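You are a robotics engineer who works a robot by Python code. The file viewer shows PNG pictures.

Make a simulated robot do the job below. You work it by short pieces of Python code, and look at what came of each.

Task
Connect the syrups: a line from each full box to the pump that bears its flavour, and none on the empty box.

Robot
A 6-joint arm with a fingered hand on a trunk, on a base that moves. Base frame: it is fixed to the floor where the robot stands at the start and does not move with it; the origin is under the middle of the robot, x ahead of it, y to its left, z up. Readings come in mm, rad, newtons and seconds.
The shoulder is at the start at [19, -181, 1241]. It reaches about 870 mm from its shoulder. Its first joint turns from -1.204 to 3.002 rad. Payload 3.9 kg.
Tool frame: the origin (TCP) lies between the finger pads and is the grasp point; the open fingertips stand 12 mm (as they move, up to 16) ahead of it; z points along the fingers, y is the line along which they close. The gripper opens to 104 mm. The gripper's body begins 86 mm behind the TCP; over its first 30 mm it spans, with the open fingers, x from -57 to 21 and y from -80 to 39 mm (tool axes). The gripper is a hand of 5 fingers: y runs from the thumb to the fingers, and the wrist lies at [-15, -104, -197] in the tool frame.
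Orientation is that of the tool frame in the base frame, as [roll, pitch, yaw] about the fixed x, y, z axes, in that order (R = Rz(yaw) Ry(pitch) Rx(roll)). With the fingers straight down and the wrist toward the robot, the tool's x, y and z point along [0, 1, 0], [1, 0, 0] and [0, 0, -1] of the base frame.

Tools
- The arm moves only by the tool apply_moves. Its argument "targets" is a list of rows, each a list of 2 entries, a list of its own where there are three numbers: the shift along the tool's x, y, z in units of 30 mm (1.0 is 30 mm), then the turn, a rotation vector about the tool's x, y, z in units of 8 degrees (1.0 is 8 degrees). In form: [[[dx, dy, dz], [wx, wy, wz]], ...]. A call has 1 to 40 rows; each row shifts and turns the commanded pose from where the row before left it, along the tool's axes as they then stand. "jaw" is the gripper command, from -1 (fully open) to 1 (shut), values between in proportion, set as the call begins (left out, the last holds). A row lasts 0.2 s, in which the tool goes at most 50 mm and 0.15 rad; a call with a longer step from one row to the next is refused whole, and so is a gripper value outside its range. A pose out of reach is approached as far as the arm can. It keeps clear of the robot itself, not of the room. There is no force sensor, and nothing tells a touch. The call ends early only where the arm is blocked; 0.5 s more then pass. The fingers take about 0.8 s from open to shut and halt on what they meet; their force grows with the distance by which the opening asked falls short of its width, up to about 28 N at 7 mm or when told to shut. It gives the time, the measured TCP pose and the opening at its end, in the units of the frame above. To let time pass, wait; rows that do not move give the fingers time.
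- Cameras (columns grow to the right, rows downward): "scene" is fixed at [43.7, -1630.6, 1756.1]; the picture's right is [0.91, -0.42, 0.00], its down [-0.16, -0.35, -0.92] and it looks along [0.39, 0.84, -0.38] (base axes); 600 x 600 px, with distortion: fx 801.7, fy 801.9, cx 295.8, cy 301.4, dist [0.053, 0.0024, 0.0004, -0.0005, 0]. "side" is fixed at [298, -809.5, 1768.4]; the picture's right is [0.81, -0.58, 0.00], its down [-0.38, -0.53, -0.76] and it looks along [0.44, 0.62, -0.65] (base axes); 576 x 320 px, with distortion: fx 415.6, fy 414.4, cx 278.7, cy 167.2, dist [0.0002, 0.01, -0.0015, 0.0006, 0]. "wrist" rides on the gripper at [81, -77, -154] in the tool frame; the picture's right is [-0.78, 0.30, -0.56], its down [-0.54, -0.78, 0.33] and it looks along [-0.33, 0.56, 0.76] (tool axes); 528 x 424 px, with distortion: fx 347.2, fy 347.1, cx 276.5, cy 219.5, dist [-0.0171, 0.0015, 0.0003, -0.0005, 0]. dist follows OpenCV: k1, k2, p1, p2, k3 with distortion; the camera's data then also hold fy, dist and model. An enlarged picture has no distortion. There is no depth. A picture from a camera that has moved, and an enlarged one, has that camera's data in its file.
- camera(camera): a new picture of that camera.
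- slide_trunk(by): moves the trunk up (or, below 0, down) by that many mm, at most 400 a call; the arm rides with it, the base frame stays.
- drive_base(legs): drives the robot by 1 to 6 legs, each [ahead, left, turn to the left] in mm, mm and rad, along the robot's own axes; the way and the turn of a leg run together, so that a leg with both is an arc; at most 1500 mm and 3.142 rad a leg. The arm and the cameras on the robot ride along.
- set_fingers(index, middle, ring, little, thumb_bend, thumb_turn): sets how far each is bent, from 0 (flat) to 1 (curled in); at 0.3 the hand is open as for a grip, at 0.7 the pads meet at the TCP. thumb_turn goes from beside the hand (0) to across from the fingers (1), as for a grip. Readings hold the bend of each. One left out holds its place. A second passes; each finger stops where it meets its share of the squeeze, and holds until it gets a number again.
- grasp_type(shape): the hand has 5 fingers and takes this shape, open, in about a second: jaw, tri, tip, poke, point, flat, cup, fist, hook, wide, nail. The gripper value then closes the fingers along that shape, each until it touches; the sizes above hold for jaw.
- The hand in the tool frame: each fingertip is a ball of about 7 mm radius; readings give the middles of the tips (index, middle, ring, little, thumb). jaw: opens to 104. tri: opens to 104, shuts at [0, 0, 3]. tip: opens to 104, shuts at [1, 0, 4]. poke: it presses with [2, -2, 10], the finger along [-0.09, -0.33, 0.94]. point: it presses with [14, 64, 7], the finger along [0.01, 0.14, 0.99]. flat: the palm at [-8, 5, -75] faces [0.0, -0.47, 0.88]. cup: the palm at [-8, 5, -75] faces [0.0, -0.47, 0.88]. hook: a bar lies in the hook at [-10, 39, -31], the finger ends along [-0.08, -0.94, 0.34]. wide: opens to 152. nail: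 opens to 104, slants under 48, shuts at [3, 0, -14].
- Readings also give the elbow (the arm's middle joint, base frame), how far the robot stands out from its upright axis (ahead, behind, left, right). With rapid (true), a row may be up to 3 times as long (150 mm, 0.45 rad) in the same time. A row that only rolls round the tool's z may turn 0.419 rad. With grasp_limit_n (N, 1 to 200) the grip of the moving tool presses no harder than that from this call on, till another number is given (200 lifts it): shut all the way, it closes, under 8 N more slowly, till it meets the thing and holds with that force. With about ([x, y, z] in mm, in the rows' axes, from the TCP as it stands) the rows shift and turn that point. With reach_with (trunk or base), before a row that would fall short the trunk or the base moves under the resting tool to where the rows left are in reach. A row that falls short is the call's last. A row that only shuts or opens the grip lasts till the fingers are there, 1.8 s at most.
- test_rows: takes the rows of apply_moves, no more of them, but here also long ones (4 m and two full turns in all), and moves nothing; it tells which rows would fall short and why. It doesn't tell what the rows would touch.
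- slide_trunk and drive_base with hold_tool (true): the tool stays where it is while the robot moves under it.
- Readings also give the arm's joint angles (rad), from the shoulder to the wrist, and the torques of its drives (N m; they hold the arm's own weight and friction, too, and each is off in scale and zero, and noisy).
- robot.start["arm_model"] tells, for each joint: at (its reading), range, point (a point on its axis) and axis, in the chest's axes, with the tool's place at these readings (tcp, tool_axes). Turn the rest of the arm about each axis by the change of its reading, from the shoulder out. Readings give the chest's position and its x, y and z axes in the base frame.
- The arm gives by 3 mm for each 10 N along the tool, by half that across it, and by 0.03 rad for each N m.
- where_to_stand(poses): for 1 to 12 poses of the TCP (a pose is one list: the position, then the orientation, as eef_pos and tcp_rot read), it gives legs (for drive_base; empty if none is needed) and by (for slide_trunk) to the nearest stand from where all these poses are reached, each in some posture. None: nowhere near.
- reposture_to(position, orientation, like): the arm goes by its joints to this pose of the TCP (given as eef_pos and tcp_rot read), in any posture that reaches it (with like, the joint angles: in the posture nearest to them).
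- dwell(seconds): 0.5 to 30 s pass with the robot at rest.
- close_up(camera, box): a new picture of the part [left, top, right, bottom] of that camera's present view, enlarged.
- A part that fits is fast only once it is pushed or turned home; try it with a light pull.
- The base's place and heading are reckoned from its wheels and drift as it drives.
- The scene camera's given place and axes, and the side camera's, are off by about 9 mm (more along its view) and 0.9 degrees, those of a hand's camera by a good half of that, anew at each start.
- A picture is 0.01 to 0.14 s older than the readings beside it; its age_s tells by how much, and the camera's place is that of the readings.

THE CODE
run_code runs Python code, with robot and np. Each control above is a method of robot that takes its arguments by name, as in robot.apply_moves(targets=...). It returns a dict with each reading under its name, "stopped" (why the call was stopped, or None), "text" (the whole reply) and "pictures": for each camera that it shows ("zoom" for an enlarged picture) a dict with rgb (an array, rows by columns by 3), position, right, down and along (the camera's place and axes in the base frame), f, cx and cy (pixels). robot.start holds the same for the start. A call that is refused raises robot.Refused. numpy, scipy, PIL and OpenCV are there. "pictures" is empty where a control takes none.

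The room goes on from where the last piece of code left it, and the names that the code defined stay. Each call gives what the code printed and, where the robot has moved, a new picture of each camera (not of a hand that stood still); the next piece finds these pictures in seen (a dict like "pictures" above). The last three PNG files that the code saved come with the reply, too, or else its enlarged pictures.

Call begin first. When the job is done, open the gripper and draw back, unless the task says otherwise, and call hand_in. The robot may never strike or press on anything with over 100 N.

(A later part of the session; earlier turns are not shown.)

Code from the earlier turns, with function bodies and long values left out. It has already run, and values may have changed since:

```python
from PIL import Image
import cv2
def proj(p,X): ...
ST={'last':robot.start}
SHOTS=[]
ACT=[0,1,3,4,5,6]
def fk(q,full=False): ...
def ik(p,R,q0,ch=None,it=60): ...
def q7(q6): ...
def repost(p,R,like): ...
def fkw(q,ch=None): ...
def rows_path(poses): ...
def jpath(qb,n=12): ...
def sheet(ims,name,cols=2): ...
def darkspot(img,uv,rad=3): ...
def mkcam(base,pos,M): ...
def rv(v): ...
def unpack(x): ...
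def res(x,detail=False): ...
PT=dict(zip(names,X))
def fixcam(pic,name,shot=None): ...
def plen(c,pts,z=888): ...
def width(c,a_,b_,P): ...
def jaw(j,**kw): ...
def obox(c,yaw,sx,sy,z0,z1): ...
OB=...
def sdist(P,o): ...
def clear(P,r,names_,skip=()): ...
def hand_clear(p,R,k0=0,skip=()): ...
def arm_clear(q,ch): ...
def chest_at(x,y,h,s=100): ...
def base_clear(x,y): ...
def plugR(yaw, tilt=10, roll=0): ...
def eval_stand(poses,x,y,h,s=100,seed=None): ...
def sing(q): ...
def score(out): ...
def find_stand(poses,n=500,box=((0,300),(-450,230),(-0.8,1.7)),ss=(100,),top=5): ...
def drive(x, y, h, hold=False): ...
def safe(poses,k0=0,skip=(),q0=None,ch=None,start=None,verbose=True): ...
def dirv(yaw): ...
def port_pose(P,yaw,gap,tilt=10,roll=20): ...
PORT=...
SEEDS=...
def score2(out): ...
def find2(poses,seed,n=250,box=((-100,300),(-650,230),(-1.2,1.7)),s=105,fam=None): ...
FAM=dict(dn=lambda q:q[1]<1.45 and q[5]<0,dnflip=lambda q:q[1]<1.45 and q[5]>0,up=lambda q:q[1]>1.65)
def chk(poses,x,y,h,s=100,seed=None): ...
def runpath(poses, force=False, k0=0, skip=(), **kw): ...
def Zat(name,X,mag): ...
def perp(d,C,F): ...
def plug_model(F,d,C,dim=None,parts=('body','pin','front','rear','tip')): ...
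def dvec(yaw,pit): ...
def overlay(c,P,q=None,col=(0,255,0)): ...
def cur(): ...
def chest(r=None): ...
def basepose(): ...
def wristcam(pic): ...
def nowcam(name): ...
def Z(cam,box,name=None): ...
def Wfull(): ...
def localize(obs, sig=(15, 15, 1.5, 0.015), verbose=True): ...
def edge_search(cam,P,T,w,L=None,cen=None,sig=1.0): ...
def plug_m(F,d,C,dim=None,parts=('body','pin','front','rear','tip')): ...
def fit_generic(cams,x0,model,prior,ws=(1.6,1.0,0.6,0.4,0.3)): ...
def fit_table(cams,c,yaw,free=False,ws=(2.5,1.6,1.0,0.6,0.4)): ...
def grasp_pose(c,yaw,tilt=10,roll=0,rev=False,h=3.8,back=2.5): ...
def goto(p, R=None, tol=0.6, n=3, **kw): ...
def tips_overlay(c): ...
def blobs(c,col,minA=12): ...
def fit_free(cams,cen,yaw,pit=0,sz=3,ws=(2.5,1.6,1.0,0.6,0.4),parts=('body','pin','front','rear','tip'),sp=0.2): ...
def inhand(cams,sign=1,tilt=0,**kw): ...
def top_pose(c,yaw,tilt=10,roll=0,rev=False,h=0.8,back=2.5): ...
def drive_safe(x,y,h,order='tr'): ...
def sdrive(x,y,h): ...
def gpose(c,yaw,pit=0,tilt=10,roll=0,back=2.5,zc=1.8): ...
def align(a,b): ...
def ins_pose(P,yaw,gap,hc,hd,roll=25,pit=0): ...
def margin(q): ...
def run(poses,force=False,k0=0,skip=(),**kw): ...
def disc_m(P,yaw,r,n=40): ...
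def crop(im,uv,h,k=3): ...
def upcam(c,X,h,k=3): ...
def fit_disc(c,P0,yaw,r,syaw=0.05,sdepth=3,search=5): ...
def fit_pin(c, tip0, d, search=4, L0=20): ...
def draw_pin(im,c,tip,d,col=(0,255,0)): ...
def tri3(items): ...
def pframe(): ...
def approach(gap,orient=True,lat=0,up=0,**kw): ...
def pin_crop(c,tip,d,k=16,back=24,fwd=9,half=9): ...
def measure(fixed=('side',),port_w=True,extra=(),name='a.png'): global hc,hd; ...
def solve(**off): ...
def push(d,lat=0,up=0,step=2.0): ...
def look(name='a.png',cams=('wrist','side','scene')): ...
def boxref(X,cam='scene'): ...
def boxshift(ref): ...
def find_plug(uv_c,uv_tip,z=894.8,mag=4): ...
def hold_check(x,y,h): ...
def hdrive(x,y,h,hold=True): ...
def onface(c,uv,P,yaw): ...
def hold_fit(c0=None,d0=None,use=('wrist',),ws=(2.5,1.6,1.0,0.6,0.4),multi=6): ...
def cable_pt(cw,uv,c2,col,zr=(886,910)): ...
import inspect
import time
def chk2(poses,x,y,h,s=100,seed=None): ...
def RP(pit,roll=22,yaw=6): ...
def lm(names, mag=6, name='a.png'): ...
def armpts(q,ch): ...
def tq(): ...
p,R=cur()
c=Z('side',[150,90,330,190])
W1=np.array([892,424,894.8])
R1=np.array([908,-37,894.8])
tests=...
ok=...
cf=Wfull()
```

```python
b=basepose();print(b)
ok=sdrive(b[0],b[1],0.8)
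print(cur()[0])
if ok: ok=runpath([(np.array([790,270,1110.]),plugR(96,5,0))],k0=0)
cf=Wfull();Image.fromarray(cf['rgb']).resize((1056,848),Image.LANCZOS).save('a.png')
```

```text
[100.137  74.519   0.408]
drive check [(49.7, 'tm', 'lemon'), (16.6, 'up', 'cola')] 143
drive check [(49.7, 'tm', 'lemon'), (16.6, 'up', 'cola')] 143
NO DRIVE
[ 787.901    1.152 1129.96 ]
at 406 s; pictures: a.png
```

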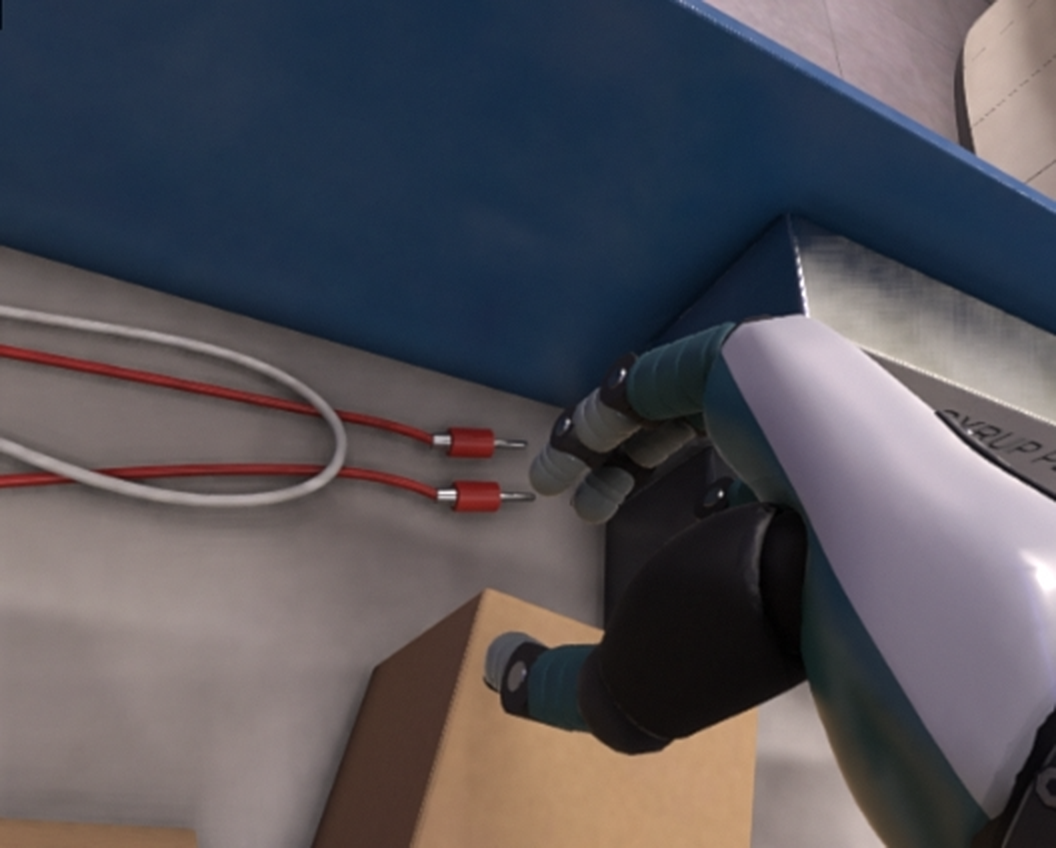

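```python
ok=runpath([(np.array([820,0,1190.]),plugR(85,5,-10))],k0=0)
b=basepose()
if ok: ok=sdrive(b[0],b[1],0.8)
print(cur()[0])
p,R=cur()
if ok: ok=runpath([(np.array([820,270,1130.]),plugR(100,0,0))],k0=0)
cf=Wfull();Image.fromarray(cf['rgb']).resize((1056,848),Image.LANCZOS).save('a.png')
```

```text
[ 820.    0. 1190.] err 0.0 marg 0.35 sing 129 [ 0.87  0.2   1.51 -0.09 -1.59  0.38] (64.7, 'tt', 'lemon') (68.4, 'el', 'cola')
t 407.3 pos [ 815.   -17.3 1191.2] rot [ 2.967 -0.084  1.496] w 40.7 stop None
   err [ 1.215 -2.731 -0.24 ] [0.869, 0.195, 0.0, 1.517, -0.096, -1.597, 0.374]
drive check [(107.7, 'tt', 'lemon'), (29.9, 'up', 'cola')] 143
t 409.1 pos [ 791.5  257.1 1190.6] rot [ 2.969 -0.087  1.876] w 40.7 stop None
  base [100.342  73.22    0.785]
[ 796.744  271.585 1189.16 ]
[ 820.  270. 1130.] err 0.0 marg 0.42 sing 107 [ 0.95  0.18  1.17 -0.19 -1.55  0.45] (102.6, 'pipM', 'part') (33.2, 'up', 'cola')
t 410.0 pos [ 815.   255.9 1131.4] rot [-3.141  0.     1.746] w 40.7 stop None
   err [ 0.248  0.468 -0.04 ] [0.951, 0.171, 0.0, 1.185, -0.194, -1.56, 0.442]
at 410 s; pictures: scene, wrist, side, a.png
```

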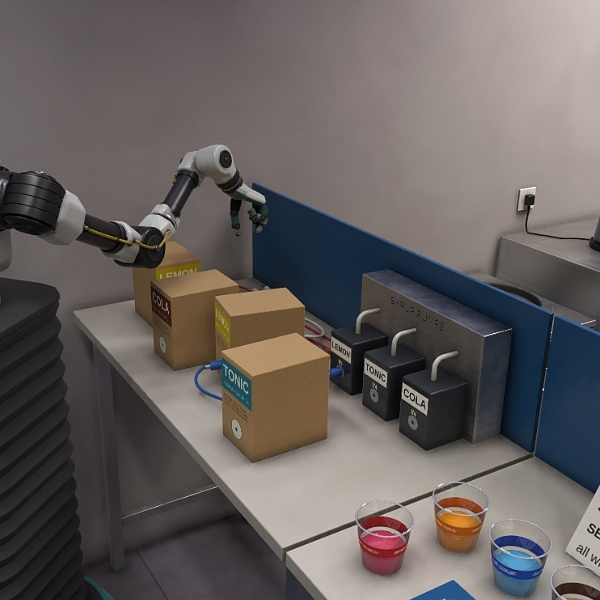

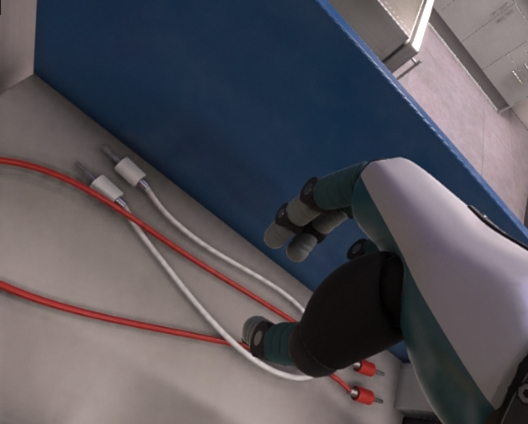

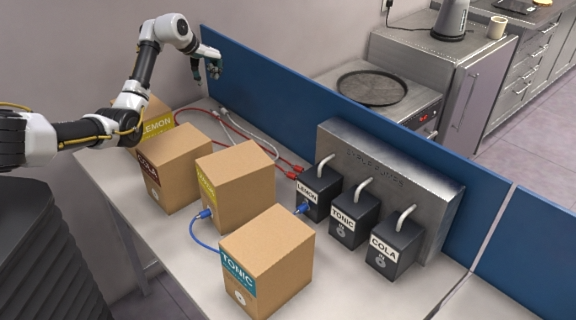

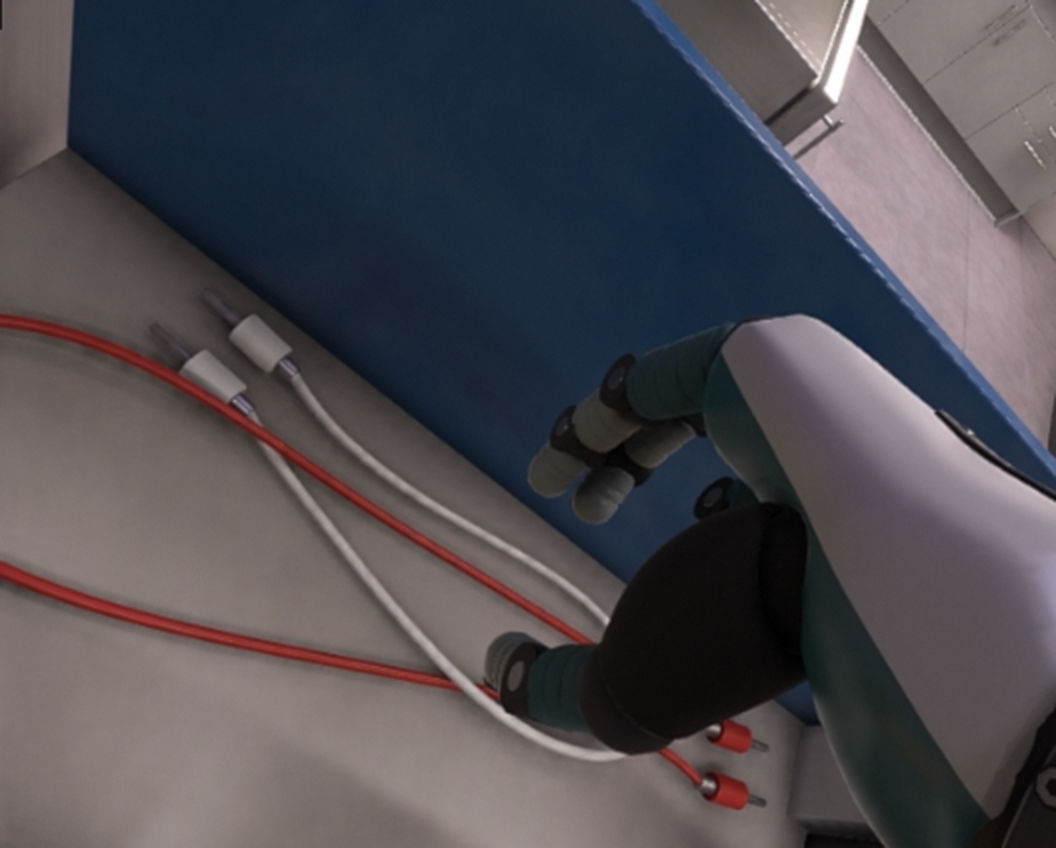

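```python
def ortho(cam,x0,x1,y0,y1,z=888.5,k=1.6):
    # top-down picture: up=+x, left=+y
    xs=np.arange(x1,x0,-1/k);ys=np.arange(y1,y0,-1/k);X,Y=np.meshgrid(xs,ys,indexing='ij')
    P=np.c_[X.ravel(),Y.ravel(),np.full(X.size,z)];u=proj(cam,P);bad=((P-cam['position'])@cam['along'])<20;u[bad]=-10
    im=cv2.remap(cam['rgb'],u[:,0].reshape(X.shape).astype(np.float32),u[:,1].reshape(X.shape).astype(np.float32),cv2.INTER_CUBIC)
    im=np.ascontiguousarray(im)
    for x in range(int(np.ceil(x0/50)*50),int(x1),50):
        r=int((x1-x)*k);cv2.putText(im,str(x),(0,r+4),0,0.4,(255,255,0),1)
        for y in range(int(np.ceil(y0/50)*50),int(y1),50):
            cv2.circle(im,(int((y1-y)*k),r),1,(255,255,0),-1)
    for y in range(int(np.ceil(y0/50)*50),int(y1),50): cv2.putText(im,str(y),(int((y1-y)*k)-12,12),0,0.4,(255,255,0),1)
    return im
Image.fromarray(ortho(cf,700,1020,-120,600)).save('a.png')
sheet([Zat('wrist',np.array([888,390,892.]),5)['rgb'],Zat('wrist',np.array([858,170,892.]),5)['rgb'],Zat('side',np.array([915,63,892.]),6)['rgb'],Zat('side',np.array([890,390,892.]),6)['rgb']],'b.png',2)
```

```text
at 410 s; pictures: a.png, b.png
```

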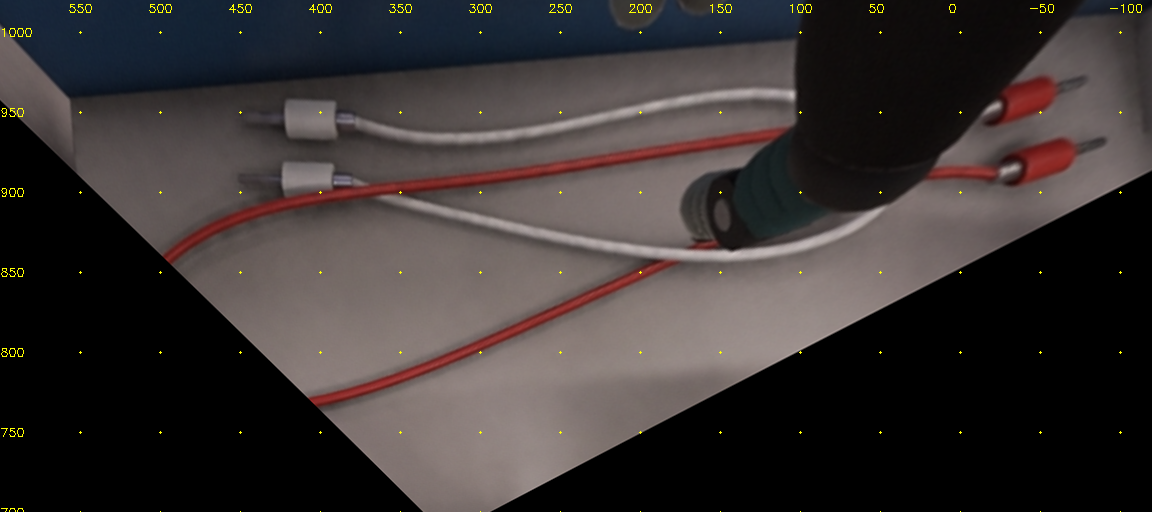

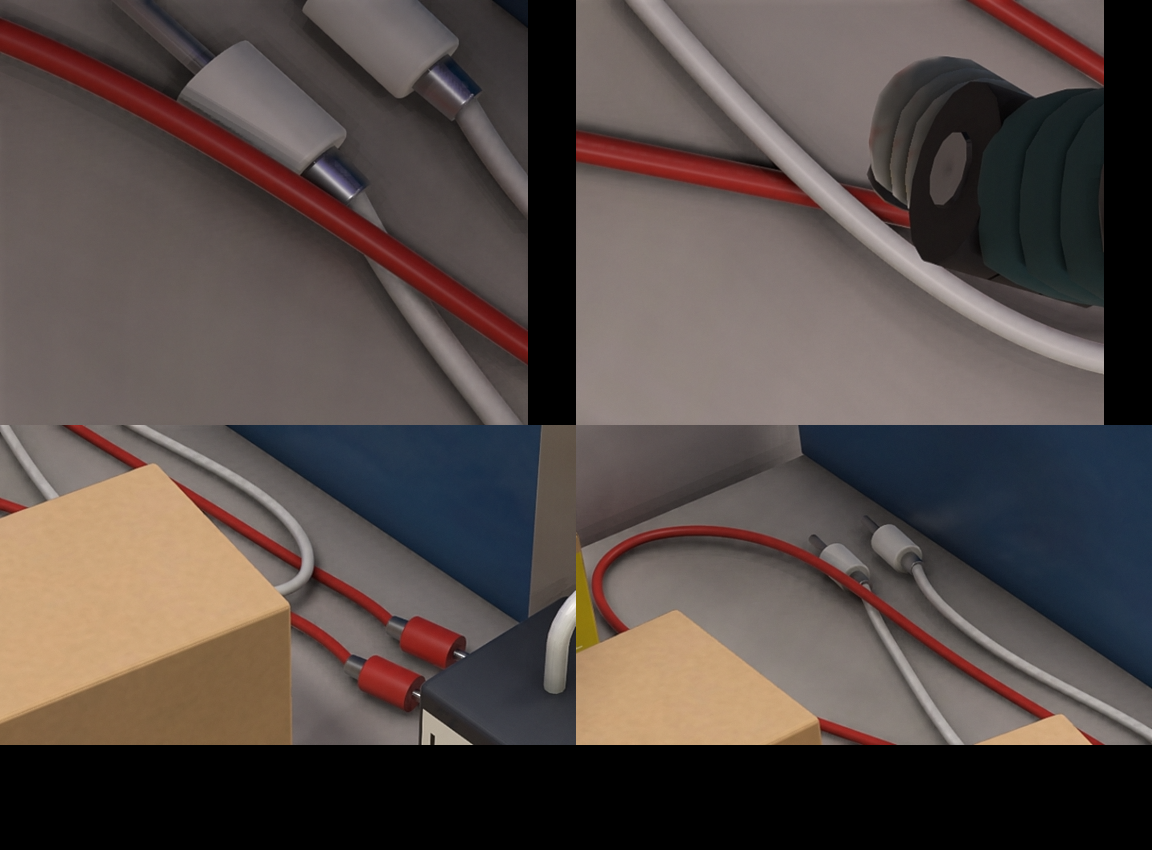

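```python
PT['R1']=np.array([908,-37,894.8]);PT['R2']=np.array([950,-22,894.8]);PT['W1']=np.array([892,424,894.8]);PT['W2']=np.array([930,422,894.8])
cf=Wfull()
obs=[(cf,np.array([214,378])/2-0.25,PT['W1']),(cf,np.array([260,342])/2-0.25,PT['W2']),(cf,np.array([731,792])/2-0.25,PT['R1']),(cf,np.array([736,738])/2-0.25,PT['R2'])]
localize(obs,sig=(30,30,1.0,0.04))
print(cur()[0],basepose())
ps=[grasp_pose([859,265],78,5,10),gpose(np.array([825,415,894.8]),95,0,10,3),gpose(np.array([850,310,894.8]),80,0,10,3)]
for p,R in ps: print(hand_clear(p,R,3,('table',)))
r_=find2(ps,SEEDS['dn'],n=200,box=((50,260),(-100,235),(0.6,1.9)),s=100,fam=FAM['dn'])
print([np.round(t[:4],2) for t in r_[:20:2]])
print(OB['far'],OB['cola'])
```

```text
loc shift [-12.9  15.    2.2] yaw 0.65 res mm [-1.3 -0.6  0.5 -0.4  1.7  4.   0.2 -3.8]
[ 807.339  285.517 1132.196] [89.722 80.095  0.796]
(62.4, 'wrist', 'far')
(14.5, 'wrist', 'far')
(18.3, 'wrist', 'far')
   [ -0.62   7.71 137.27   1.57 100.  ]
       [ 0.13  1.13  0.37  0.96 -0.81  0.88] (9.2, 'fore', 'far') 0
       [ 0.18  1.02  0.65  0.69 -0.73  0.98] (-25.0, 'fore', 'far') 27
       [-0.36  1.17  0.84  0.87 -0.67  1.47] (-22.1, 'fore', 'far') 30
[array([ -0.62,   7.71, 137.27,   1.57]), array([-0.66, 26.56, 72.3 ,  1.7 ]), array([ -0.67,  20.22, 154.45,   1.58]), array([ -0.68,  21.05, 119.71,   1.6 ]), array([ -0.71,   9.47, 172.63,   1.64]), array([ -0.73,  28.97, 125.34,   1.47]), array([ -0.74,  25.48, 138.07,   1.49]), array([ -0.77,  30.04, 165.67,   1.44]), array([ -0.79,  43.04, 163.53,   1.47]), array([ -0.83,  42.29, 167.4 ,   1.39])]
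{'c': array([605.  , 359.  , 977.25]), 'R': array([[-0.122, -0.993,  0.   ],
       [ 0.993, -0.122,  0.   ],
       [ 0.   ,  0.   ,  1.   ]]), 'h': array([87.  , 61.  , 92.75])} {'c': array([603.  , 109.  , 977.25]), 'R': array([[ 0.995, -0.105,  0.   ],
       [ 0.105,  0.995,  0.   ],
       [ 0.   ,  0.   ,  1.   ]]), 'h': array([87.  , 61.  , 92.75])}
at 410 s; pictures: none, as the robot has not moved
```

```python
def arm_clear(q,ch):
    cp,cR=ch;p,R,pts,axs=fk(q,True);fe=pts[3]+206*axs[3]
    P=np.r_[np.linspace(pts[1],pts[2],5),np.linspace(pts[2],pts[3],3)[1:],np.linspace(pts[3],fe,8)[1:]]@cR.T+cp
    return clear(P,np.array([65]*5+[55]*2+[39,35,35,35,37,39,42]),['up']*5+['el']*2+['fore']*7)
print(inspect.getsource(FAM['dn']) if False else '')
from scipy.optimize import minimize
def best_stand(poses,starts,s=100,seed=None,verbose=True,q2max=1.4):
    best=[]
    def sc(v):
        x,y,h=v[0]*100,v[1]*100,v[2]/3;bc=base_clear(x,y);ch=chest_at(x,y,h,s);q=np.array(seed if seed is not None else q7([0.0,0.9,1.3,0.5,-1.1,1.5]));m=(bc-10)/30;pen=0;o=[]
        for p,R in poses:
            q,e=ik(p,R,q,ch,25);pen+=e/20 if e>0.5 else 0;c=arm_clear(q,ch);m=min(m,margin(q)/0.25,c[0]/35,sing(q)/35,(q2max+0.15-q[1])/0.15);o.append((q,c))
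        return min(m,1.3)-pen,o
    for st in starts:
        r=minimize(lambda v:-sc(v)[0],[st[0]/100,st[1]/100,st[2]*3],method='Nelder-Mead',options=dict(maxfev=110,initial_simplex=np.array([st[0]/100,st[1]/100,st[2]*3])+np.r_[np.zeros((1,3)),np.eye(3)*0.5]))
        best.append((-r.fun,r.x[0]*100,r.x[1]*100,r.x[2]/3,sc(r.x)[1]))
    best.sort(key=lambda t:-t[0]);b=best[0]
    if verbose:
        print('  score %.2f stand (%.0f,%.0f,%.2f)'%b[:4],[np.round(t[:4],1).tolist() for t in best[1:]])
        for q,c in b[4]:print('      ',q[ACT].round(2),c,round(sing(q)))
    return b
t=time.time()
for c,yw,roll in [((825,415),95,5),((850,415),100,5),((865,330),85,5),((850,300),80,5),((870,200),90,5),((870,120),90,5)]:
    ps=[gpose(np.r_[c,894.8],yw,0,10,roll)];print(c,yw,hand_clear(*ps[0],3,('table',)))
    best_stand(ps,[(180,100,1.5),(180,-100,1.6)])
print(time.time()-t)
```

```text
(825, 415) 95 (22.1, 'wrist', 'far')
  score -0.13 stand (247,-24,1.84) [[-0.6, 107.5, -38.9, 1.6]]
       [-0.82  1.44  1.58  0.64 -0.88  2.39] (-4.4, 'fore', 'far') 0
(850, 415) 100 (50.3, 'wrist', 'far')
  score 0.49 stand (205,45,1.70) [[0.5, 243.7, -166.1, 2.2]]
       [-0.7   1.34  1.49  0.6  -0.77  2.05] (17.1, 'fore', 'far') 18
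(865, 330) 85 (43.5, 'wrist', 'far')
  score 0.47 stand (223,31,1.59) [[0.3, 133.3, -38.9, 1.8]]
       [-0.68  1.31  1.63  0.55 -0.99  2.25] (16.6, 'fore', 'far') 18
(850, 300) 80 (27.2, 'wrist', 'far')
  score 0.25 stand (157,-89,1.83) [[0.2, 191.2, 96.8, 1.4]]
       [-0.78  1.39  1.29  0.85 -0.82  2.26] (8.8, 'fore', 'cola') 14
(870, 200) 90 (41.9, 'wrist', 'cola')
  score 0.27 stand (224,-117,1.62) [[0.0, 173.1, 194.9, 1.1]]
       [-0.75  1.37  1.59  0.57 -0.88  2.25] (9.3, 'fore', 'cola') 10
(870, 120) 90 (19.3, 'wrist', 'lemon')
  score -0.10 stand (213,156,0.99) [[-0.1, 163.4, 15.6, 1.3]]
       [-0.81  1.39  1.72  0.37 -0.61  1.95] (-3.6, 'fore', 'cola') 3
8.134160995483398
at 410 s; pictures: none, as the robot has not moved
```

```python
def best_up(poses,starts,s=100,verbose=True):
    best=[]
    def sc(v):
        x,y,h=v[0]*100,v[1]*100,v[2]/3;bc=base_clear(x,y);ch=chest_at(x,y,h,s);q=np.array(SEEDS['up']);m=(bc-10)/30;pen=0;o=[]
        for p,R in poses:
            q,e=ik(p,R,q,ch,25);pen+=e/20 if e>0.5 else 0;c=arm_clear(q,ch);m=min(m,margin(q)/0.25,c[0]/35,sing(q)/35,(q[1]-1.6)/0.15);o.append((q,c))
        return min(m,1.3)-pen,o
    for st in starts:
        r=minimize(lambda v:-sc(v)[0],[st[0]/100,st[1]/100,st[2]*3],method='Nelder-Mead',options=dict(maxfev=130,initial_simplex=np.array([st[0]/100,st[1]/100,st[2]*3])+np.r_[np.zeros((1,3)),np.eye(3)*0.5]))
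        best.append((-r.fun,r.x[0]*100,r.x[1]*100,r.x[2]/3,sc(r.x)[1]))
    best.sort(key=lambda t:-t[0]);b=best[0]
    if verbose:
        print('  score %.2f stand (%.0f,%.0f,%.2f)'%b[:4],[np.round(t[:4],1).tolist() for t in best[1:]])
        for q,c in b[4]:print('      ',q[ACT].round(2),c,round(sing(q)))
    return b
for c,yw,roll in [((825,415),95,5),((865,330),85,5),((870,200),90,5)]:
    ps=[gpose(np.r_[c,894.8],yw,0,10,roll)];print(c,yw)
    best_up(ps,[(200,200,1.3),(220,0,1.7),(200,150,1.6)])
hc0=np.array([2,1,2.5]);hd0=np.array([0.98,0,0.2]);hd0/=np.linalg.norm(hd0)
for k,st in [('pT',[(200,-400,1.2),(200,-200,0.6)]),('pC',[(200,-400,0.8),(200,-200,0.3)])]:
    ps=[ins_pose(PORT[k][0],6,g,hc0,hd0,22) for g in (22,-31)];print(k,[hand_clear(*p,3) for p in ps])
    best_up(ps,st); best_stand(ps,[(157,-515,1.3),(182,-460,0.99)])
```

```text
(825, 415) 95
  score 0.23 stand (221,125,1.50) [[0.2, 218.6, 139.8, 1.5], [0.2, 233.1, 15.7, 1.7]]
       [-1.09  1.75  1.73  0.43 -0.71  2.69] (8.0, 'fore', 'far') 49
(865, 330) 85
  score 0.45 stand (216,104,1.43) [[0.4, 224.2, 33.7, 1.6], [0.4, 208.3, 201.0, 1.2]]
       [-1.04  1.67  1.7   0.51 -0.74  2.62] (35.9, 'fore', 'far') 38
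(870, 200) 90
  score 0.44 stand (234,-58,1.48) [[0.2, 220.4, 139.2, 1.1], [-6.5, 501.2, -236.8, 2.0]]
       [-1.04  1.67  1.69  0.48 -0.72  2.6 ] (21.1, 'fore', 'cola') 37
pT [(-6.5, 'neck2', 'tonic'), (-0.3, 'pipI', 'pT')]
  score 0.45 stand (200,-84,0.63) [[0.2, 107.5, -244.8, 1.0]]
       [-0.79  1.68  1.88  1.01 -0.95  2.86] (17.1, 'fore', 'tonic') 32
       [-1.04  2.03  1.68  1.3  -0.62  2.87] (19.5, 'fore', 'tonic') 58
  score 0.49 stand (141,-521,1.33) [[0.5, 134.7, -418.4, 1.2]]
       [ 0.01  0.91  1.59  0.67 -1.79  2.88] (17.3, 'fore', 'tonic') 61
       [ 0.21  0.86  1.3   0.55 -1.74  2.67] (17.7, 'fore', 'tonic') 64
pC [(36.7, 'pipM', 'table'), (-0.3, 'pipI', 'pC')]
  score 0.50 stand (244,-176,0.53) [[0.5, 243.1, -177.3, 0.5]]
       [-0.8   1.68  1.92  0.96 -0.95  2.82] (32.3, 'fore', 'tonic') 33
       [-1.03  2.03  1.73  1.22 -0.62  2.87] (36.3, 'fore', 'tonic') 63
  score 0.81 stand (235,-426,0.91) [[0.8, 194.9, -482.5, 1.0]]
       [-0.24  0.88  2.02  0.59 -1.8   2.79] (30.8, 'fore', 'tonic') 47
       [-0.06  0.82  1.81  0.53 -1.8   2.61] (28.5, 'fore', 'tonic') 64
at 410 s; pictures: none, as the robot has not moved
```

```python
pin=(np.array([915,63,897.]),plugR(6,12,8))
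print(hand_clear(*pin,3,('table',)))
b=best_stand([pin,(pin[0]+[-20,0,150],pin[1])],[(180,150,0.7),(200,100,0.9),(150,200,0.5)],seed=q7([0.5,0.6,1.1,0.2,-1.4,1.9]))
for z,roll,yaw in [(1200,0,40),(1300,-20,70),(1400,-35,90),(1540,-55,96)]:
    chk2([(np.array([830,60,z]),plugR(yaw,5,roll))],*np.round(b[1:4],2),seed=q7([0.8,0.4,1.4,0.0,-1.4,0.8]))
```

```text
(15.0, 'cam', 'part')
  score 0.30 stand (158,194,0.60) [[0.3, 132.2, 164.0, 0.8], [0.2, 97.6, 141.9, 1.1]]
       [ 0.98  0.33  0.22 -0.38 -1.19  2.01] (10.6, 'el', 'cola') 11
       [ 0.82  0.4   1.03 -0.27 -1.8   1.79] (21.2, 'up', 'cola') 87
stand 157.64 193.76 0.6 base 41
    [ 830   60 1200] e 36.0 [ 0.81  0.48  1.6  -0.27 -2.01  1.02] (26.4, 'up', 'cola') 103 0.0
stand 157.64 193.76 0.6 base 41
    [ 830   60 1300] e 0.0 [ 0.77  0.62  1.94 -0.08 -1.92  0.65] (40.5, 'up', 'cola') 70 0.09
stand 157.64 193.76 0.6 base 41
    [ 830   60 1400] e 0.0 [ 0.71  1.03  2.1   0.43 -1.6   0.74] (114.1, 'up', 'lemon') 28 0.4
stand 157.64 193.76 0.6 base 41
    [ 830   60 1540] e 0.0 [ 1.02  0.92  2.01  0.36 -1.45  0.48] (133.5, 'up', 'lemon') 46 0.5
at 410 s; pictures: none, as the robot has not moved
```

```python
t=time.time()
for pt,yaw,tilt,roll in [((915,63),6,12,10),((930,66),30,10,10),((895,66),-20,12,10),((895,66),160,5,10),((915,63),186,0,10),((878,82),130,5,10)]:
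    pin=(np.r_[pt,897.],plugR(yaw,tilt,roll));print(pt,yaw,hand_clear(*pin,3,('table',)))
    sd=q7([0.2,0.8,1.2,0.4,-1.3,2.0-np.radians(yaw-6)])
    b=best_stand([pin],[(180,150,0.9),(200,0,1.2),(200,-150,1.4),(230,100,0.6)],seed=sd)
print(time.time()-t)
```

```text
(915, 63) 6 (15.0, 'cam', 'part')
  score 1.10 stand (185,124,1.18) [[1.1, 177.4, 69.0, 1.3], [1.1, 159.0, -7.7, 1.4], [0.3, 140.7, 128.9, 0.8]]
       [-0.36  1.17  1.41  0.81 -1.45  2.68] (38.6, 'fore', 'cola') 39
(930, 66) 30 (17.6, 'cam', 'part')
  score 1.09 stand (178,158,1.11) [[1.1, 138.7, 50.0, 1.3], [1.0, 163.4, -10.5, 1.4], [0.3, 121.0, 85.2, 0.9]]
       [-0.4   1.19  1.36  0.75 -1.2   2.24] (38.3, 'fore', 'cola') 38
(895, 66) -20 (18.9, 'cam', 'part')
  score 0.93 stand (130,183,1.23) [[0.8, 118.7, 58.6, 1.4], [0.4, 201.1, 153.4, 0.5], [0.3, 167.3, -112.8, 1.4]]
       [-0.18  1.14  1.    0.91 -1.53  2.77] (32.4, 'el', 'cola') 33
(895, 66) 160 (32.6, 'cam', 'lemon')
  score 1.29 stand (189,125,1.01) [[1.3, 186.9, 158.7, 1.0], [1.2, 183.2, 15.2, 1.2], [1.1, 174.8, -134.7, 1.4]]
       [-0.07  1.16  1.14  1.6  -1.02 -0.73] (45.0, 'fore', 'lemon') 45
(915, 63) 186 (13.2, 'wrist', 'part')
  score 1.29 stand (208,-63,1.27) [[1.3, 215.1, -120.3, 1.4], [1.3, 209.0, -78.5, 1.3], [0.7, 185.6, 59.8, 1.0]]
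       [ 0.02  1.12  1.09  1.55 -1.09 -0.97] (45.5, 'el', 'lemon') 45
(878, 82) 130 (10.5, 'wrist', 'lemon')
  score 1.18 stand (124,186,0.99) [[1.2, 128.6, 186.1, 1.0], [1.2, 125.6, 185.2, 1.0], [1.0, 96.2, 47.7, 1.2]]
       [-0.01  1.13  1.01  1.41 -0.9  -0.28] (41.2, 'fore', 'lemon') 41
11.043342113494873
at 410 s; pictures: none, as the robot has not moved
```

```python
pin=(np.array([918,63,897.]),plugR(15,11,8))
lift=[pin,(np.array([912,80,1000.]),plugR(25,11,5)),(np.array([890,150,1120.]),plugR(50,10,0)),(np.array([870,200,1250.]),plugR(80,5,-15)),(np.array([840,220,1400.]),plugR(96,0,-35)),(np.array([820,220,1545.]),plugR(100,0,-55))]
for st in [(150,70,1.2),(140,40,1.22),(130,100,1.12)]: chk2(lift,*st,seed=q7([-0.3,1.1,1.4,0.8,-1.4,2.5]))
print(hold_check(140,60,1.2))
```

```text
stand 150 70 1.2 base 94
    [918.  63. 897.] e 0.0 [ 0.06  0.94  1.11  0.45 -1.52  2.28] (-11.5, 'el', 'lemon') 55 0.49
    [ 912.   80. 1000.] e 0.0 [-0.32  1.38  1.51  0.87 -1.51  2.45] (91.1, 'fore', 'cola') 10 0.5
    [ 890.  150. 1120.] e 65.7 [-0.14  1.52  1.81  0.93 -1.69  2.19] (175.6, 'fore', 'cola') 11 0.32
    [ 870.  200. 1250.] e 48.2 [ 0.04  1.61  2.01  0.81 -1.73  1.76] (222.1, 'up', 'lemon') 25 0.27
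    [ 840.  220. 1400.] e 3.3 [ 0.51  1.34  2.07  0.29 -1.82  1.06] (156.1, 'up', 'lemon') 6 0.19
    [ 820.  220. 1545.] e 0.0 [ 0.44  1.78  2.1   0.37 -1.55  1.29] (257.6, 'up', 'cola') 49 0.42
stand 140 40 1.22 base 107
    [918.  63. 897.] e 0.0 [ 0.22  0.87  0.97  0.34 -1.52  2.21] (-15.9, 'el', 'lemon') 53 0.49
    [ 912.   80. 1000.] e 0.0 [ 0.02  1.12  1.37  0.57 -1.69  2.23] (56.3, 'el', 'lemon') 38 0.32
    [ 890.  150. 1120.] e 0.0 [-0.16  1.53  1.7   0.86 -1.6   2.15] (168.3, 'fore', 'cola') 12 0.41
    [ 870.  200. 1250.] e 0.0 [ 0.32  1.26  1.84  0.4  -1.81  1.37] (121.3, 'up', 'lemon') 11 0.19
    [ 840.  220. 1400.] e 0.0 [ 0.77  0.96  1.92 -0.07 -1.83  0.68] (94.2, 'up', 'cola') 40 0.18
    [ 820.  220. 1545.] e 0.0 [ 1.13  0.75  1.88 -0.34 -1.61  0.29] (131.2, 'up', 'cola') 73 0.4
stand 130 100 1.12 base 110
    [918.  63. 897.] e 0.0 [ 0.3   0.84  0.89  0.27 -1.45  2.09] (-19.7, 'el', 'cola') 51 0.55
    [ 912.   80. 1000.] e 0.0 [ 0.11  1.06  1.32  0.47 -1.66  2.09] (44.1, 'el', 'lemon') 45 0.35
    [ 890.  150. 1120.] e 0.0 [ 0.12  1.23  1.65  0.57 -1.74  1.84] (104.8, 'up', 'lemon') 21 0.27
    [ 870.  200. 1250.] e 1.4 [ 0.26  1.33  1.87  0.5  -1.72  1.39] (140.9, 'up', 'lemon') 3 0.29
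    [ 840.  220. 1400.] e 0.0 [ 0.35  1.54  2.05  0.46 -1.62  1.25] (210.6, 'up', 'lemon') 25 0.39
    [ 820.  220. 1545.] e 0.0 [ 0.39  1.82  2.05  0.4  -1.42  1.34] (271.0, 'up', 'cola') 55 0.46
hold check err 0.0 marg 0.21 sing 52 base 104 (3.1, 'up', 'cola') [ 0.37  0.91  1.81  0.38 -1.78  1.  ]
False
at 410 s; pictures: none, as the robot has not moved
```

```python
def pathchk(poses,x,y,h,seed,s=100,k0=3,skip=('table',)):
    ch=chest_at(x,y,h,s);q,e=ik(*poses[0],np.array(seed),ch);print('stand',x,y,h,'base',round(base_clear(x,y)),'first',round(e,1),q[ACT].round(2),arm_clear(q,ch),round(sing(q)))
    return safe(poses[1:],k0,skip,q0=q,ch=ch,start=poses[0])
pin=(np.array([918,63,897.]),plugR(12,11,8))
lift=[pin,(np.array([914,90,935.]),plugR(12,11,6)),(np.array([900,170,1010.]),plugR(15,11,3)),(np.array([885,260,1120.]),plugR(25,14,0)),(np.array([880,290,1200.]),plugR(40,18,-5))]
for st in [(180,110,1.19),(170,100,1.2),(160,10,1.35)]: pathchk(lift,*st,q7([-0.3,1.1,1.4,0.8,-1.4,2.5]))
```

```text
stand 180 110 1.19 base 60 first 0.0 [-0.28  1.11  1.36  0.7  -1.48  2.54] (23.2, 'el', 'lemon') 44
[914.  90. 935.] err 0.0 marg 0.38 sing 39 [-0.21  1.13  1.44  0.69 -1.63  2.55] (15.4, 'cam', 'part') (29.2, 'el', 'lemon')
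[ 900.  170. 1010.] err 0.0 marg 0.01 sing 39 [ 0.18  0.93  1.47  0.36 -2.    2.33] (18.1, 'cam', 'part') (20.7, 'up', 'lemon')
[ 885.  260. 1120.] err 57.8 marg 0.00 sing 53 [ 0.59  0.7   1.45 -0.14 -2.01  1.89] (35.1, 'cam', 'part') (10.4, 'up', 'cola')
[ 880.  290. 1200.] err 55.9 marg 0.00 sing 82 [ 0.69  0.66  1.56 -0.3  -2.01  1.56] (61.7, 'pipI', 'part') (16.0, 'up', 'cola')
stand 170 100 1.2 base 71 first 0.0 [-0.19  1.06  1.29  0.65 -1.5   2.47] (12.7, 'el', 'lemon') 48
[914.  90. 935.] err 0.0 marg 0.35 sing 44 [-0.12  1.08  1.37  0.62 -1.65  2.48] (15.4, 'cam', 'part') (18.0, 'el', 'lemon')
[ 900.  170. 1010.] err 0.0 marg 0.03 sing 44 [ 0.25  0.9   1.39  0.3  -1.98  2.28] (18.1, 'cam', 'part') (18.7, 'up', 'lemon')
[ 885.  260. 1120.] err 42.7 marg 0.00 sing 57 [ 0.63  0.69  1.37 -0.17 -2.01  1.88] (35.1, 'cam', 'part') (12.8, 'up', 'cola')
[ 880.  290. 1200.] err 41.0 marg 0.00 sing 84 [ 0.72  0.66  1.49 -0.32 -2.01  1.56] (61.7, 'pipI', 'part') (21.4, 'up', 'cola')
stand 160 10 1.35 base 90 first 0.0 [-0.13  1.06  1.18  0.67 -1.53  2.52] (11.9, 'el', 'lemon') 45
[914.  90. 935.] err 0.0 marg 0.32 sing 43 [-0.04  1.06  1.24  0.62 -1.68  2.51] (15.4, 'cam', 'part') (16.5, 'el', 'lemon')
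[ 900.  170. 1010.] err 0.0 marg 0.05 sing 44 [ 0.36  0.89  1.19  0.25 -1.96  2.29] (18.1, 'cam', 'part') (23.3, 'el', 'cola')
[ 885.  260. 1120.] err 14.4 marg 0.00 sing 55 [ 0.75  0.71  1.12 -0.21 -2.01  1.93] (35.1, 'cam', 'part') (26.0, 'up', 'cola')
[ 880.  290. 1200.] err 12.3 marg 0.00 sing 76 [ 0.83  0.69  1.26 -0.36 -2.    1.63] (61.7, 'pipI', 'part') (47.0, 'up', 'cola')
at 410 s; pictures: none, as the robot has not moved
```

```python
pin=(np.array([920,63,897.]),plugR(178,-4,8));print(hand_clear(*pin,3,('table',)))
lift=[pin,(np.array([914,80,935.]),plugR(175,-4,6)),(np.array([895,160,1010.]),plugR(160,0,3)),(np.array([880,240,1120.]),plugR(135,0,-5)),(np.array([870,270,1220.]),plugR(115,0,-15)),(np.array([850,290,1400.]),plugR(105,0,-35)),(np.array([820,300,1545.]),plugR(105,0,-55))]
for st in [(180,60,1.05),(170,0,1.15),(150,-50,1.2),(160,100,0.95)]: pathchk(lift,*st,q7([0,1.1,1.1,1.55,-1.1,-0.9]))
```

```text
(12.0, 'cam', 'lemon')
stand 180 60 1.05 base 65 first 0.0 [ 0.26  1.    0.95  1.38 -1.17 -1.14] (27.6, 'el', 'lemon') 43
[914.  80. 935.] err 0.0 marg 0.87 sing 47 [ 0.12  1.11  1.16  1.48 -1.09 -0.93] (14.6, 'cam', 'lemon') (40.4, 'el', 'lemon')
[ 895.  160. 1010.] err 0.0 marg 0.92 sing 49 [ 0.14  1.14  1.45  1.3  -1.09 -0.32] (29.4, 'mcpL', 'part') (60.6, 'el', 'lemon')
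[ 880.  240. 1120.] err 0.0 marg 0.70 sing 46 [ 0.33  0.99  1.74  0.76 -1.31  0.39] (36.1, 'mcpL', 'part') (47.4, 'up', 'lemon')
[ 870.  270. 1220.] err 0.0 marg 0.36 sing 58 [ 0.62  0.7   1.82  0.22 -1.65  0.55] (53.7, 'pipR', 'part') (21.1, 'up', 'lemon')
[ 850.  290. 1400.] err 0.0 marg 0.28 sing 77 [ 1.03  0.38  1.78 -0.37 -1.68  0.3 ] (105.6, 'pipM', 'part') (22.9, 'up', 'cola')
[ 820.  300. 1545.] err 0.0 marg 0.34 sing 114 [ 1.25  0.21  1.74 -0.59 -1.45  0.14] (210.5, 'cam', 'wall') (80.1, 'up', 'cola')
stand 170 0 1.15 base 81 first 0.0 [ 0.27  1.01  0.9   1.38 -1.13 -1.09] (29.9, 'el', 'lemon') 40
[914.  80. 935.] err 0.0 marg 0.91 sing 44 [ 0.12  1.12  1.12  1.47 -1.06 -0.88] (14.6, 'cam', 'lemon') (42.3, 'el', 'lemon')
[ 895.  160. 1010.] err 0.0 marg 0.92 sing 47 [ 0.18  1.12  1.38  1.25 -1.09 -0.28] (29.4, 'mcpL', 'part') (61.8, 'el', 'lemon')
[ 880.  240. 1120.] err 0.0 marg 0.69 sing 49 [ 0.39  0.96  1.64  0.7  -1.32  0.4 ] (36.1, 'mcpL', 'part') (45.5, 'up', 'lemon')
[ 870.  270. 1220.] err 0.0 marg 0.40 sing 64 [ 0.67  0.7   1.7   0.15 -1.61  0.56] (53.7, 'pipR', 'part') (28.7, 'up', 'lemon')
[ 850.  290. 1400.] err 0.0 marg 0.34 sing 85 [ 1.05  0.41  1.65 -0.42 -1.61  0.36] (105.6, 'pipM', 'part') (32.6, 'up', 'lemon')
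[ 820.  300. 1545.] err 0.0 marg 0.42 sing 120 [ 1.26  0.26  1.61 -0.66 -1.37  0.22] (210.5, 'cam', 'wall') (89.8, 'up', 'cola')
stand 150 -50 1.2 base 106 first 0.0 [ 0.7   0.91  0.43  1.13 -1.17 -1.31] (43.0, 'el', 'lemon') 5
[914.  80. 935.] err 0.0 marg 0.71 sing 29 [ 0.39  1.01  0.89  1.29 -1.16 -0.96] (14.6, 'cam', 'lemon') (38.0, 'el', 'lemon')
[ 895.  160. 1010.] err 0.0 marg 0.81 sing 42 [ 0.42  0.99  1.18  1.1  -1.2  -0.37] (29.4, 'mcpL', 'part') (48.2, 'el', 'lemon')
[ 880.  240. 1120.] err 0.0 marg 0.66 sing 58 [ 0.58  0.84  1.43  0.58 -1.35  0.27] (36.1, 'mcpL', 'part') (40.2, 'up', 'lemon')
[ 870.  270. 1220.] err 0.0 marg 0.48 sing 79 [ 0.79  0.63  1.49  0.06 -1.53  0.5 ] (53.7, 'pipR', 'part') (38.7, 'up', 'lemon')
[ 850.  290. 1400.] err 0.0 marg 0.45 sing 98 [ 1.12  0.41  1.45 -0.47 -1.5   0.42] (105.6, 'pipM', 'part') (46.8, 'up', 'cola')
[ 820.  300. 1545.] err 0.0 marg 0.53 sing 120 [ 1.3   0.28  1.42 -0.71 -1.26  0.32] (210.5, 'cam', 'wall') (107.0, 'up', 'cola')
stand 160 100 0.95 base 80 first 4.3 [ 0.86  0.83  0.3   1.03 -1.26 -1.55] (47.6, 'fore', 'part') 6
[914.  80. 935.] err 6.9 marg 0.00 sing 28 [ 0.48  0.93  0.89  1.25 -1.29 -1.15] (14.6, 'cam', 'lemon') (39.7, 'el', 'lemon')
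[ 895.  160. 1010.] err 0.0 marg 0.73 sing 46 [ 0.41  0.95  1.28  1.16 -1.28 -0.52] (29.4, 'mcpL', 'part') (42.0, 'el', 'lemon')
[ 880.  240. 1120.] err 0.0 marg 0.63 sing 64 [ 0.49  0.85  1.63  0.73 -1.38  0.19] (36.1, 'mcpL', 'part') (32.3, 'up', 'lemon')
[ 870.  270. 1220.] err 0.0 marg 0.40 sing 76 [ 0.68  0.63  1.76  0.22 -1.61  0.44] (53.7, 'pipR', 'part') (20.0, 'up', 'cola')
[ 850.  290. 1400.] err 0.0 marg 0.34 sing 89 [ 1.04  0.35  1.75 -0.3  -1.64  0.28] (105.6, 'pipM', 'part') (22.3, 'up', 'cola')
[ 820.  300. 1545.] err 0.0 marg 0.38 sing 117 [ 1.25  0.2   1.73 -0.5  -1.43  0.13] (210.5, 'cam', 'wall') (82.6, 'up', 'cola')
at 410 s; pictures: none, as the robot has not moved
```

```python
ok=runpath([(np.array([850,220,1150.]),plugR(135,0,-5))],k0=0)
if ok: ok=hdrive(175,20,1.14)
if ok: ok=runpath([(np.array([880,130,1080.]),plugR(160,0,0))],k0=0)
cf=Wfull();Image.fromarray(cf['rgb']).resize((1056,848),Image.LANCZOS).save('a.png')
for k in ('R1','R2','W1','W2','LtBL','LtBR','CtBR','CtBL'):print(k,(proj(cf,PT[k])[0]*2).round())
```

```text
[ 850.  220. 1150.] err 0.0 marg 0.46 sing 93 [ 0.9   0.51  1.27  0.5  -1.47 -0.13] (83.3, 'pipL', 'part') (41.5, 'up', 'cola')
t 411.8 pos [ 856.2  188.5 1149.4] rot [3.047 0.002 2.337] w 40.7 stop None
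   err [-0.461 -1.261  0.196] [0.902, 0.499, 0.0, 1.285, 0.478, -1.478, -0.127]
hold check err 24.5 marg 0.51 sing 3 base 73 (41.2, 'up', 'lemon') [-0.15  1.61  1.93  1.05 -0.9   0.9 ]
NO DRIVE
R1 [ 523. 1113.]
R2 [ 567. 1027.]
W1 [243. 354.]
W2 [300. 353.]
LtBL [ 513. 1560.]
LtBR [ 697. 2287.]
CtBR [ -25. 1885.]
CtBL [-234. 1065.]
at 412 s; pictures: scene, wrist, side, a.png
```

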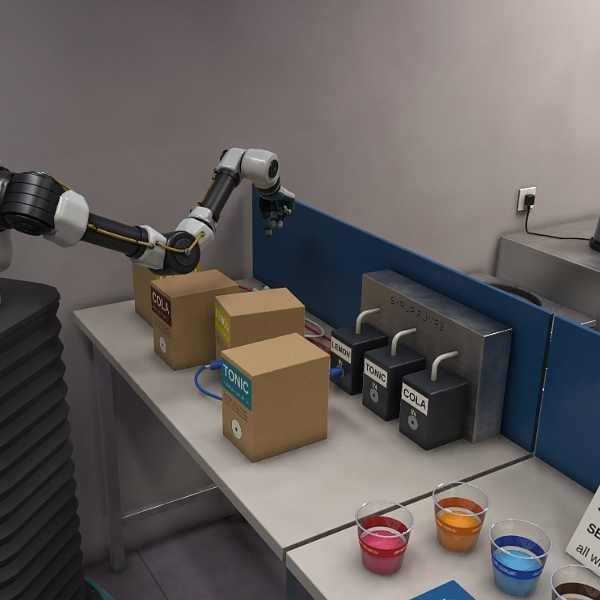

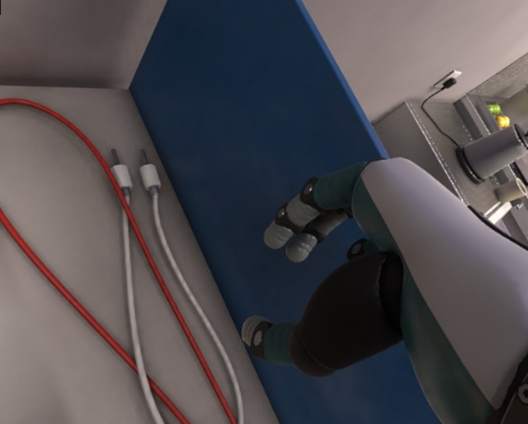

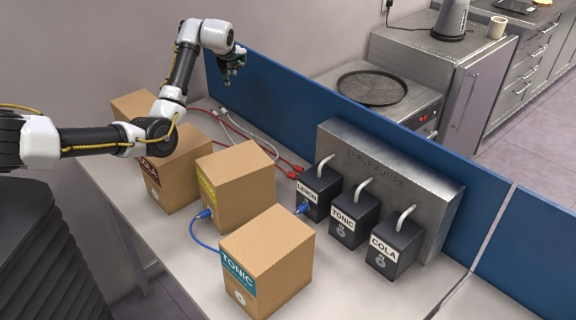

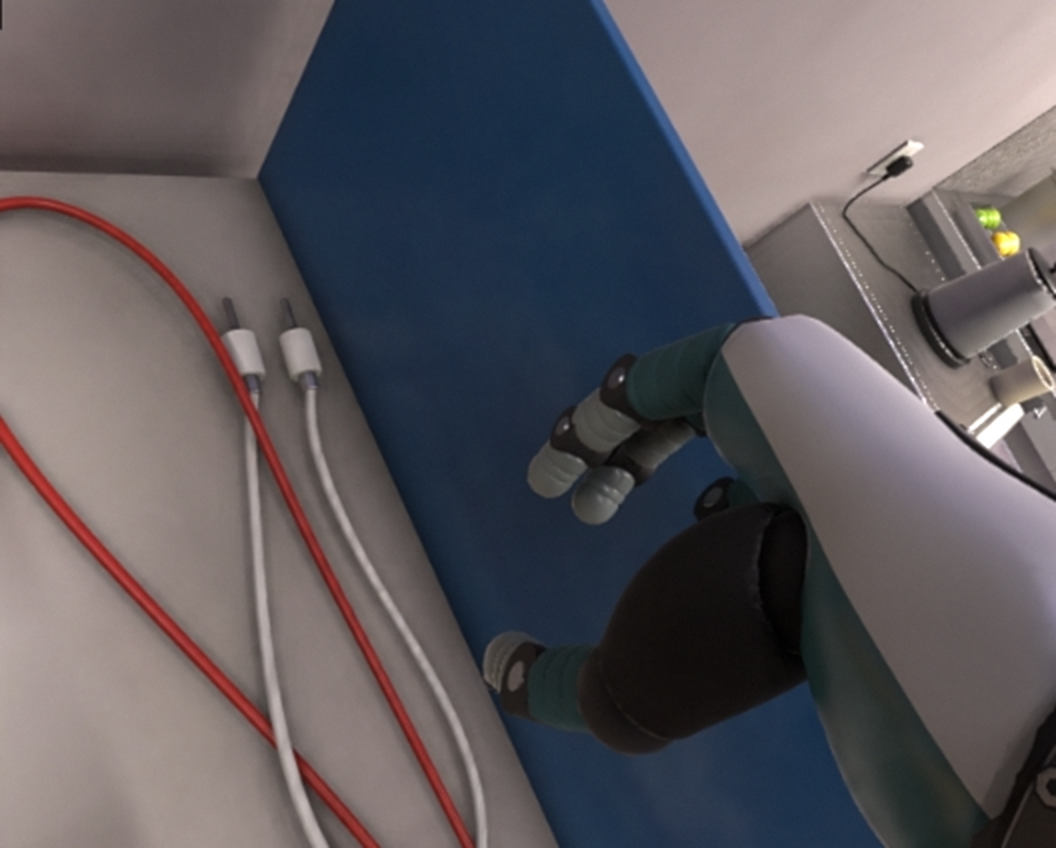

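```python
ok=runpath([(np.array([868,265,1120.]),plugR(132,0,-5))],k0=0)
if ok: ok=hdrive(172,18,1.14)
cf=Wfull();Image.fromarray(cf['rgb']).resize((1056,848),Image.LANCZOS).save('a.png')
for k in ('W1','W2'):print(k,(proj(cf,PT[k])[0]*2).round())
print(ST['last']['joint angles'])
```

```text
[ 868.  265. 1120.] err 0.0 marg 0.59 sing 78 [ 1.01  0.38  1.    0.34 -1.31 -0.15] (61.1, 'pipR', 'part') (56.3, 'up', 'cola')
t 412.8 pos [ 874.   232.3 1119.4] rot [ 3.06  -0.001  2.286] w 40.7 stop None
   err [-1.316 -2.201  0.196] [1.004, 0.377, 0.0, 1.025, 0.326, -1.326, -0.138]
hold check err 0.0 marg 0.57 sing 66 base 77 (22.8, 'up', 'lemon') [ 0.4   0.91  1.69  0.61 -1.39  0.47]
  base [174.04  19.45   1.13] tool [ 868.5  260.2 1119.8] None
W1 [232. 390.]
W2 [296. 383.]
[0.415, 0.888, 0.0, 1.702, 0.59, -1.417, 0.457]
at 416 s; pictures: scene, wrist, side, a.png
```

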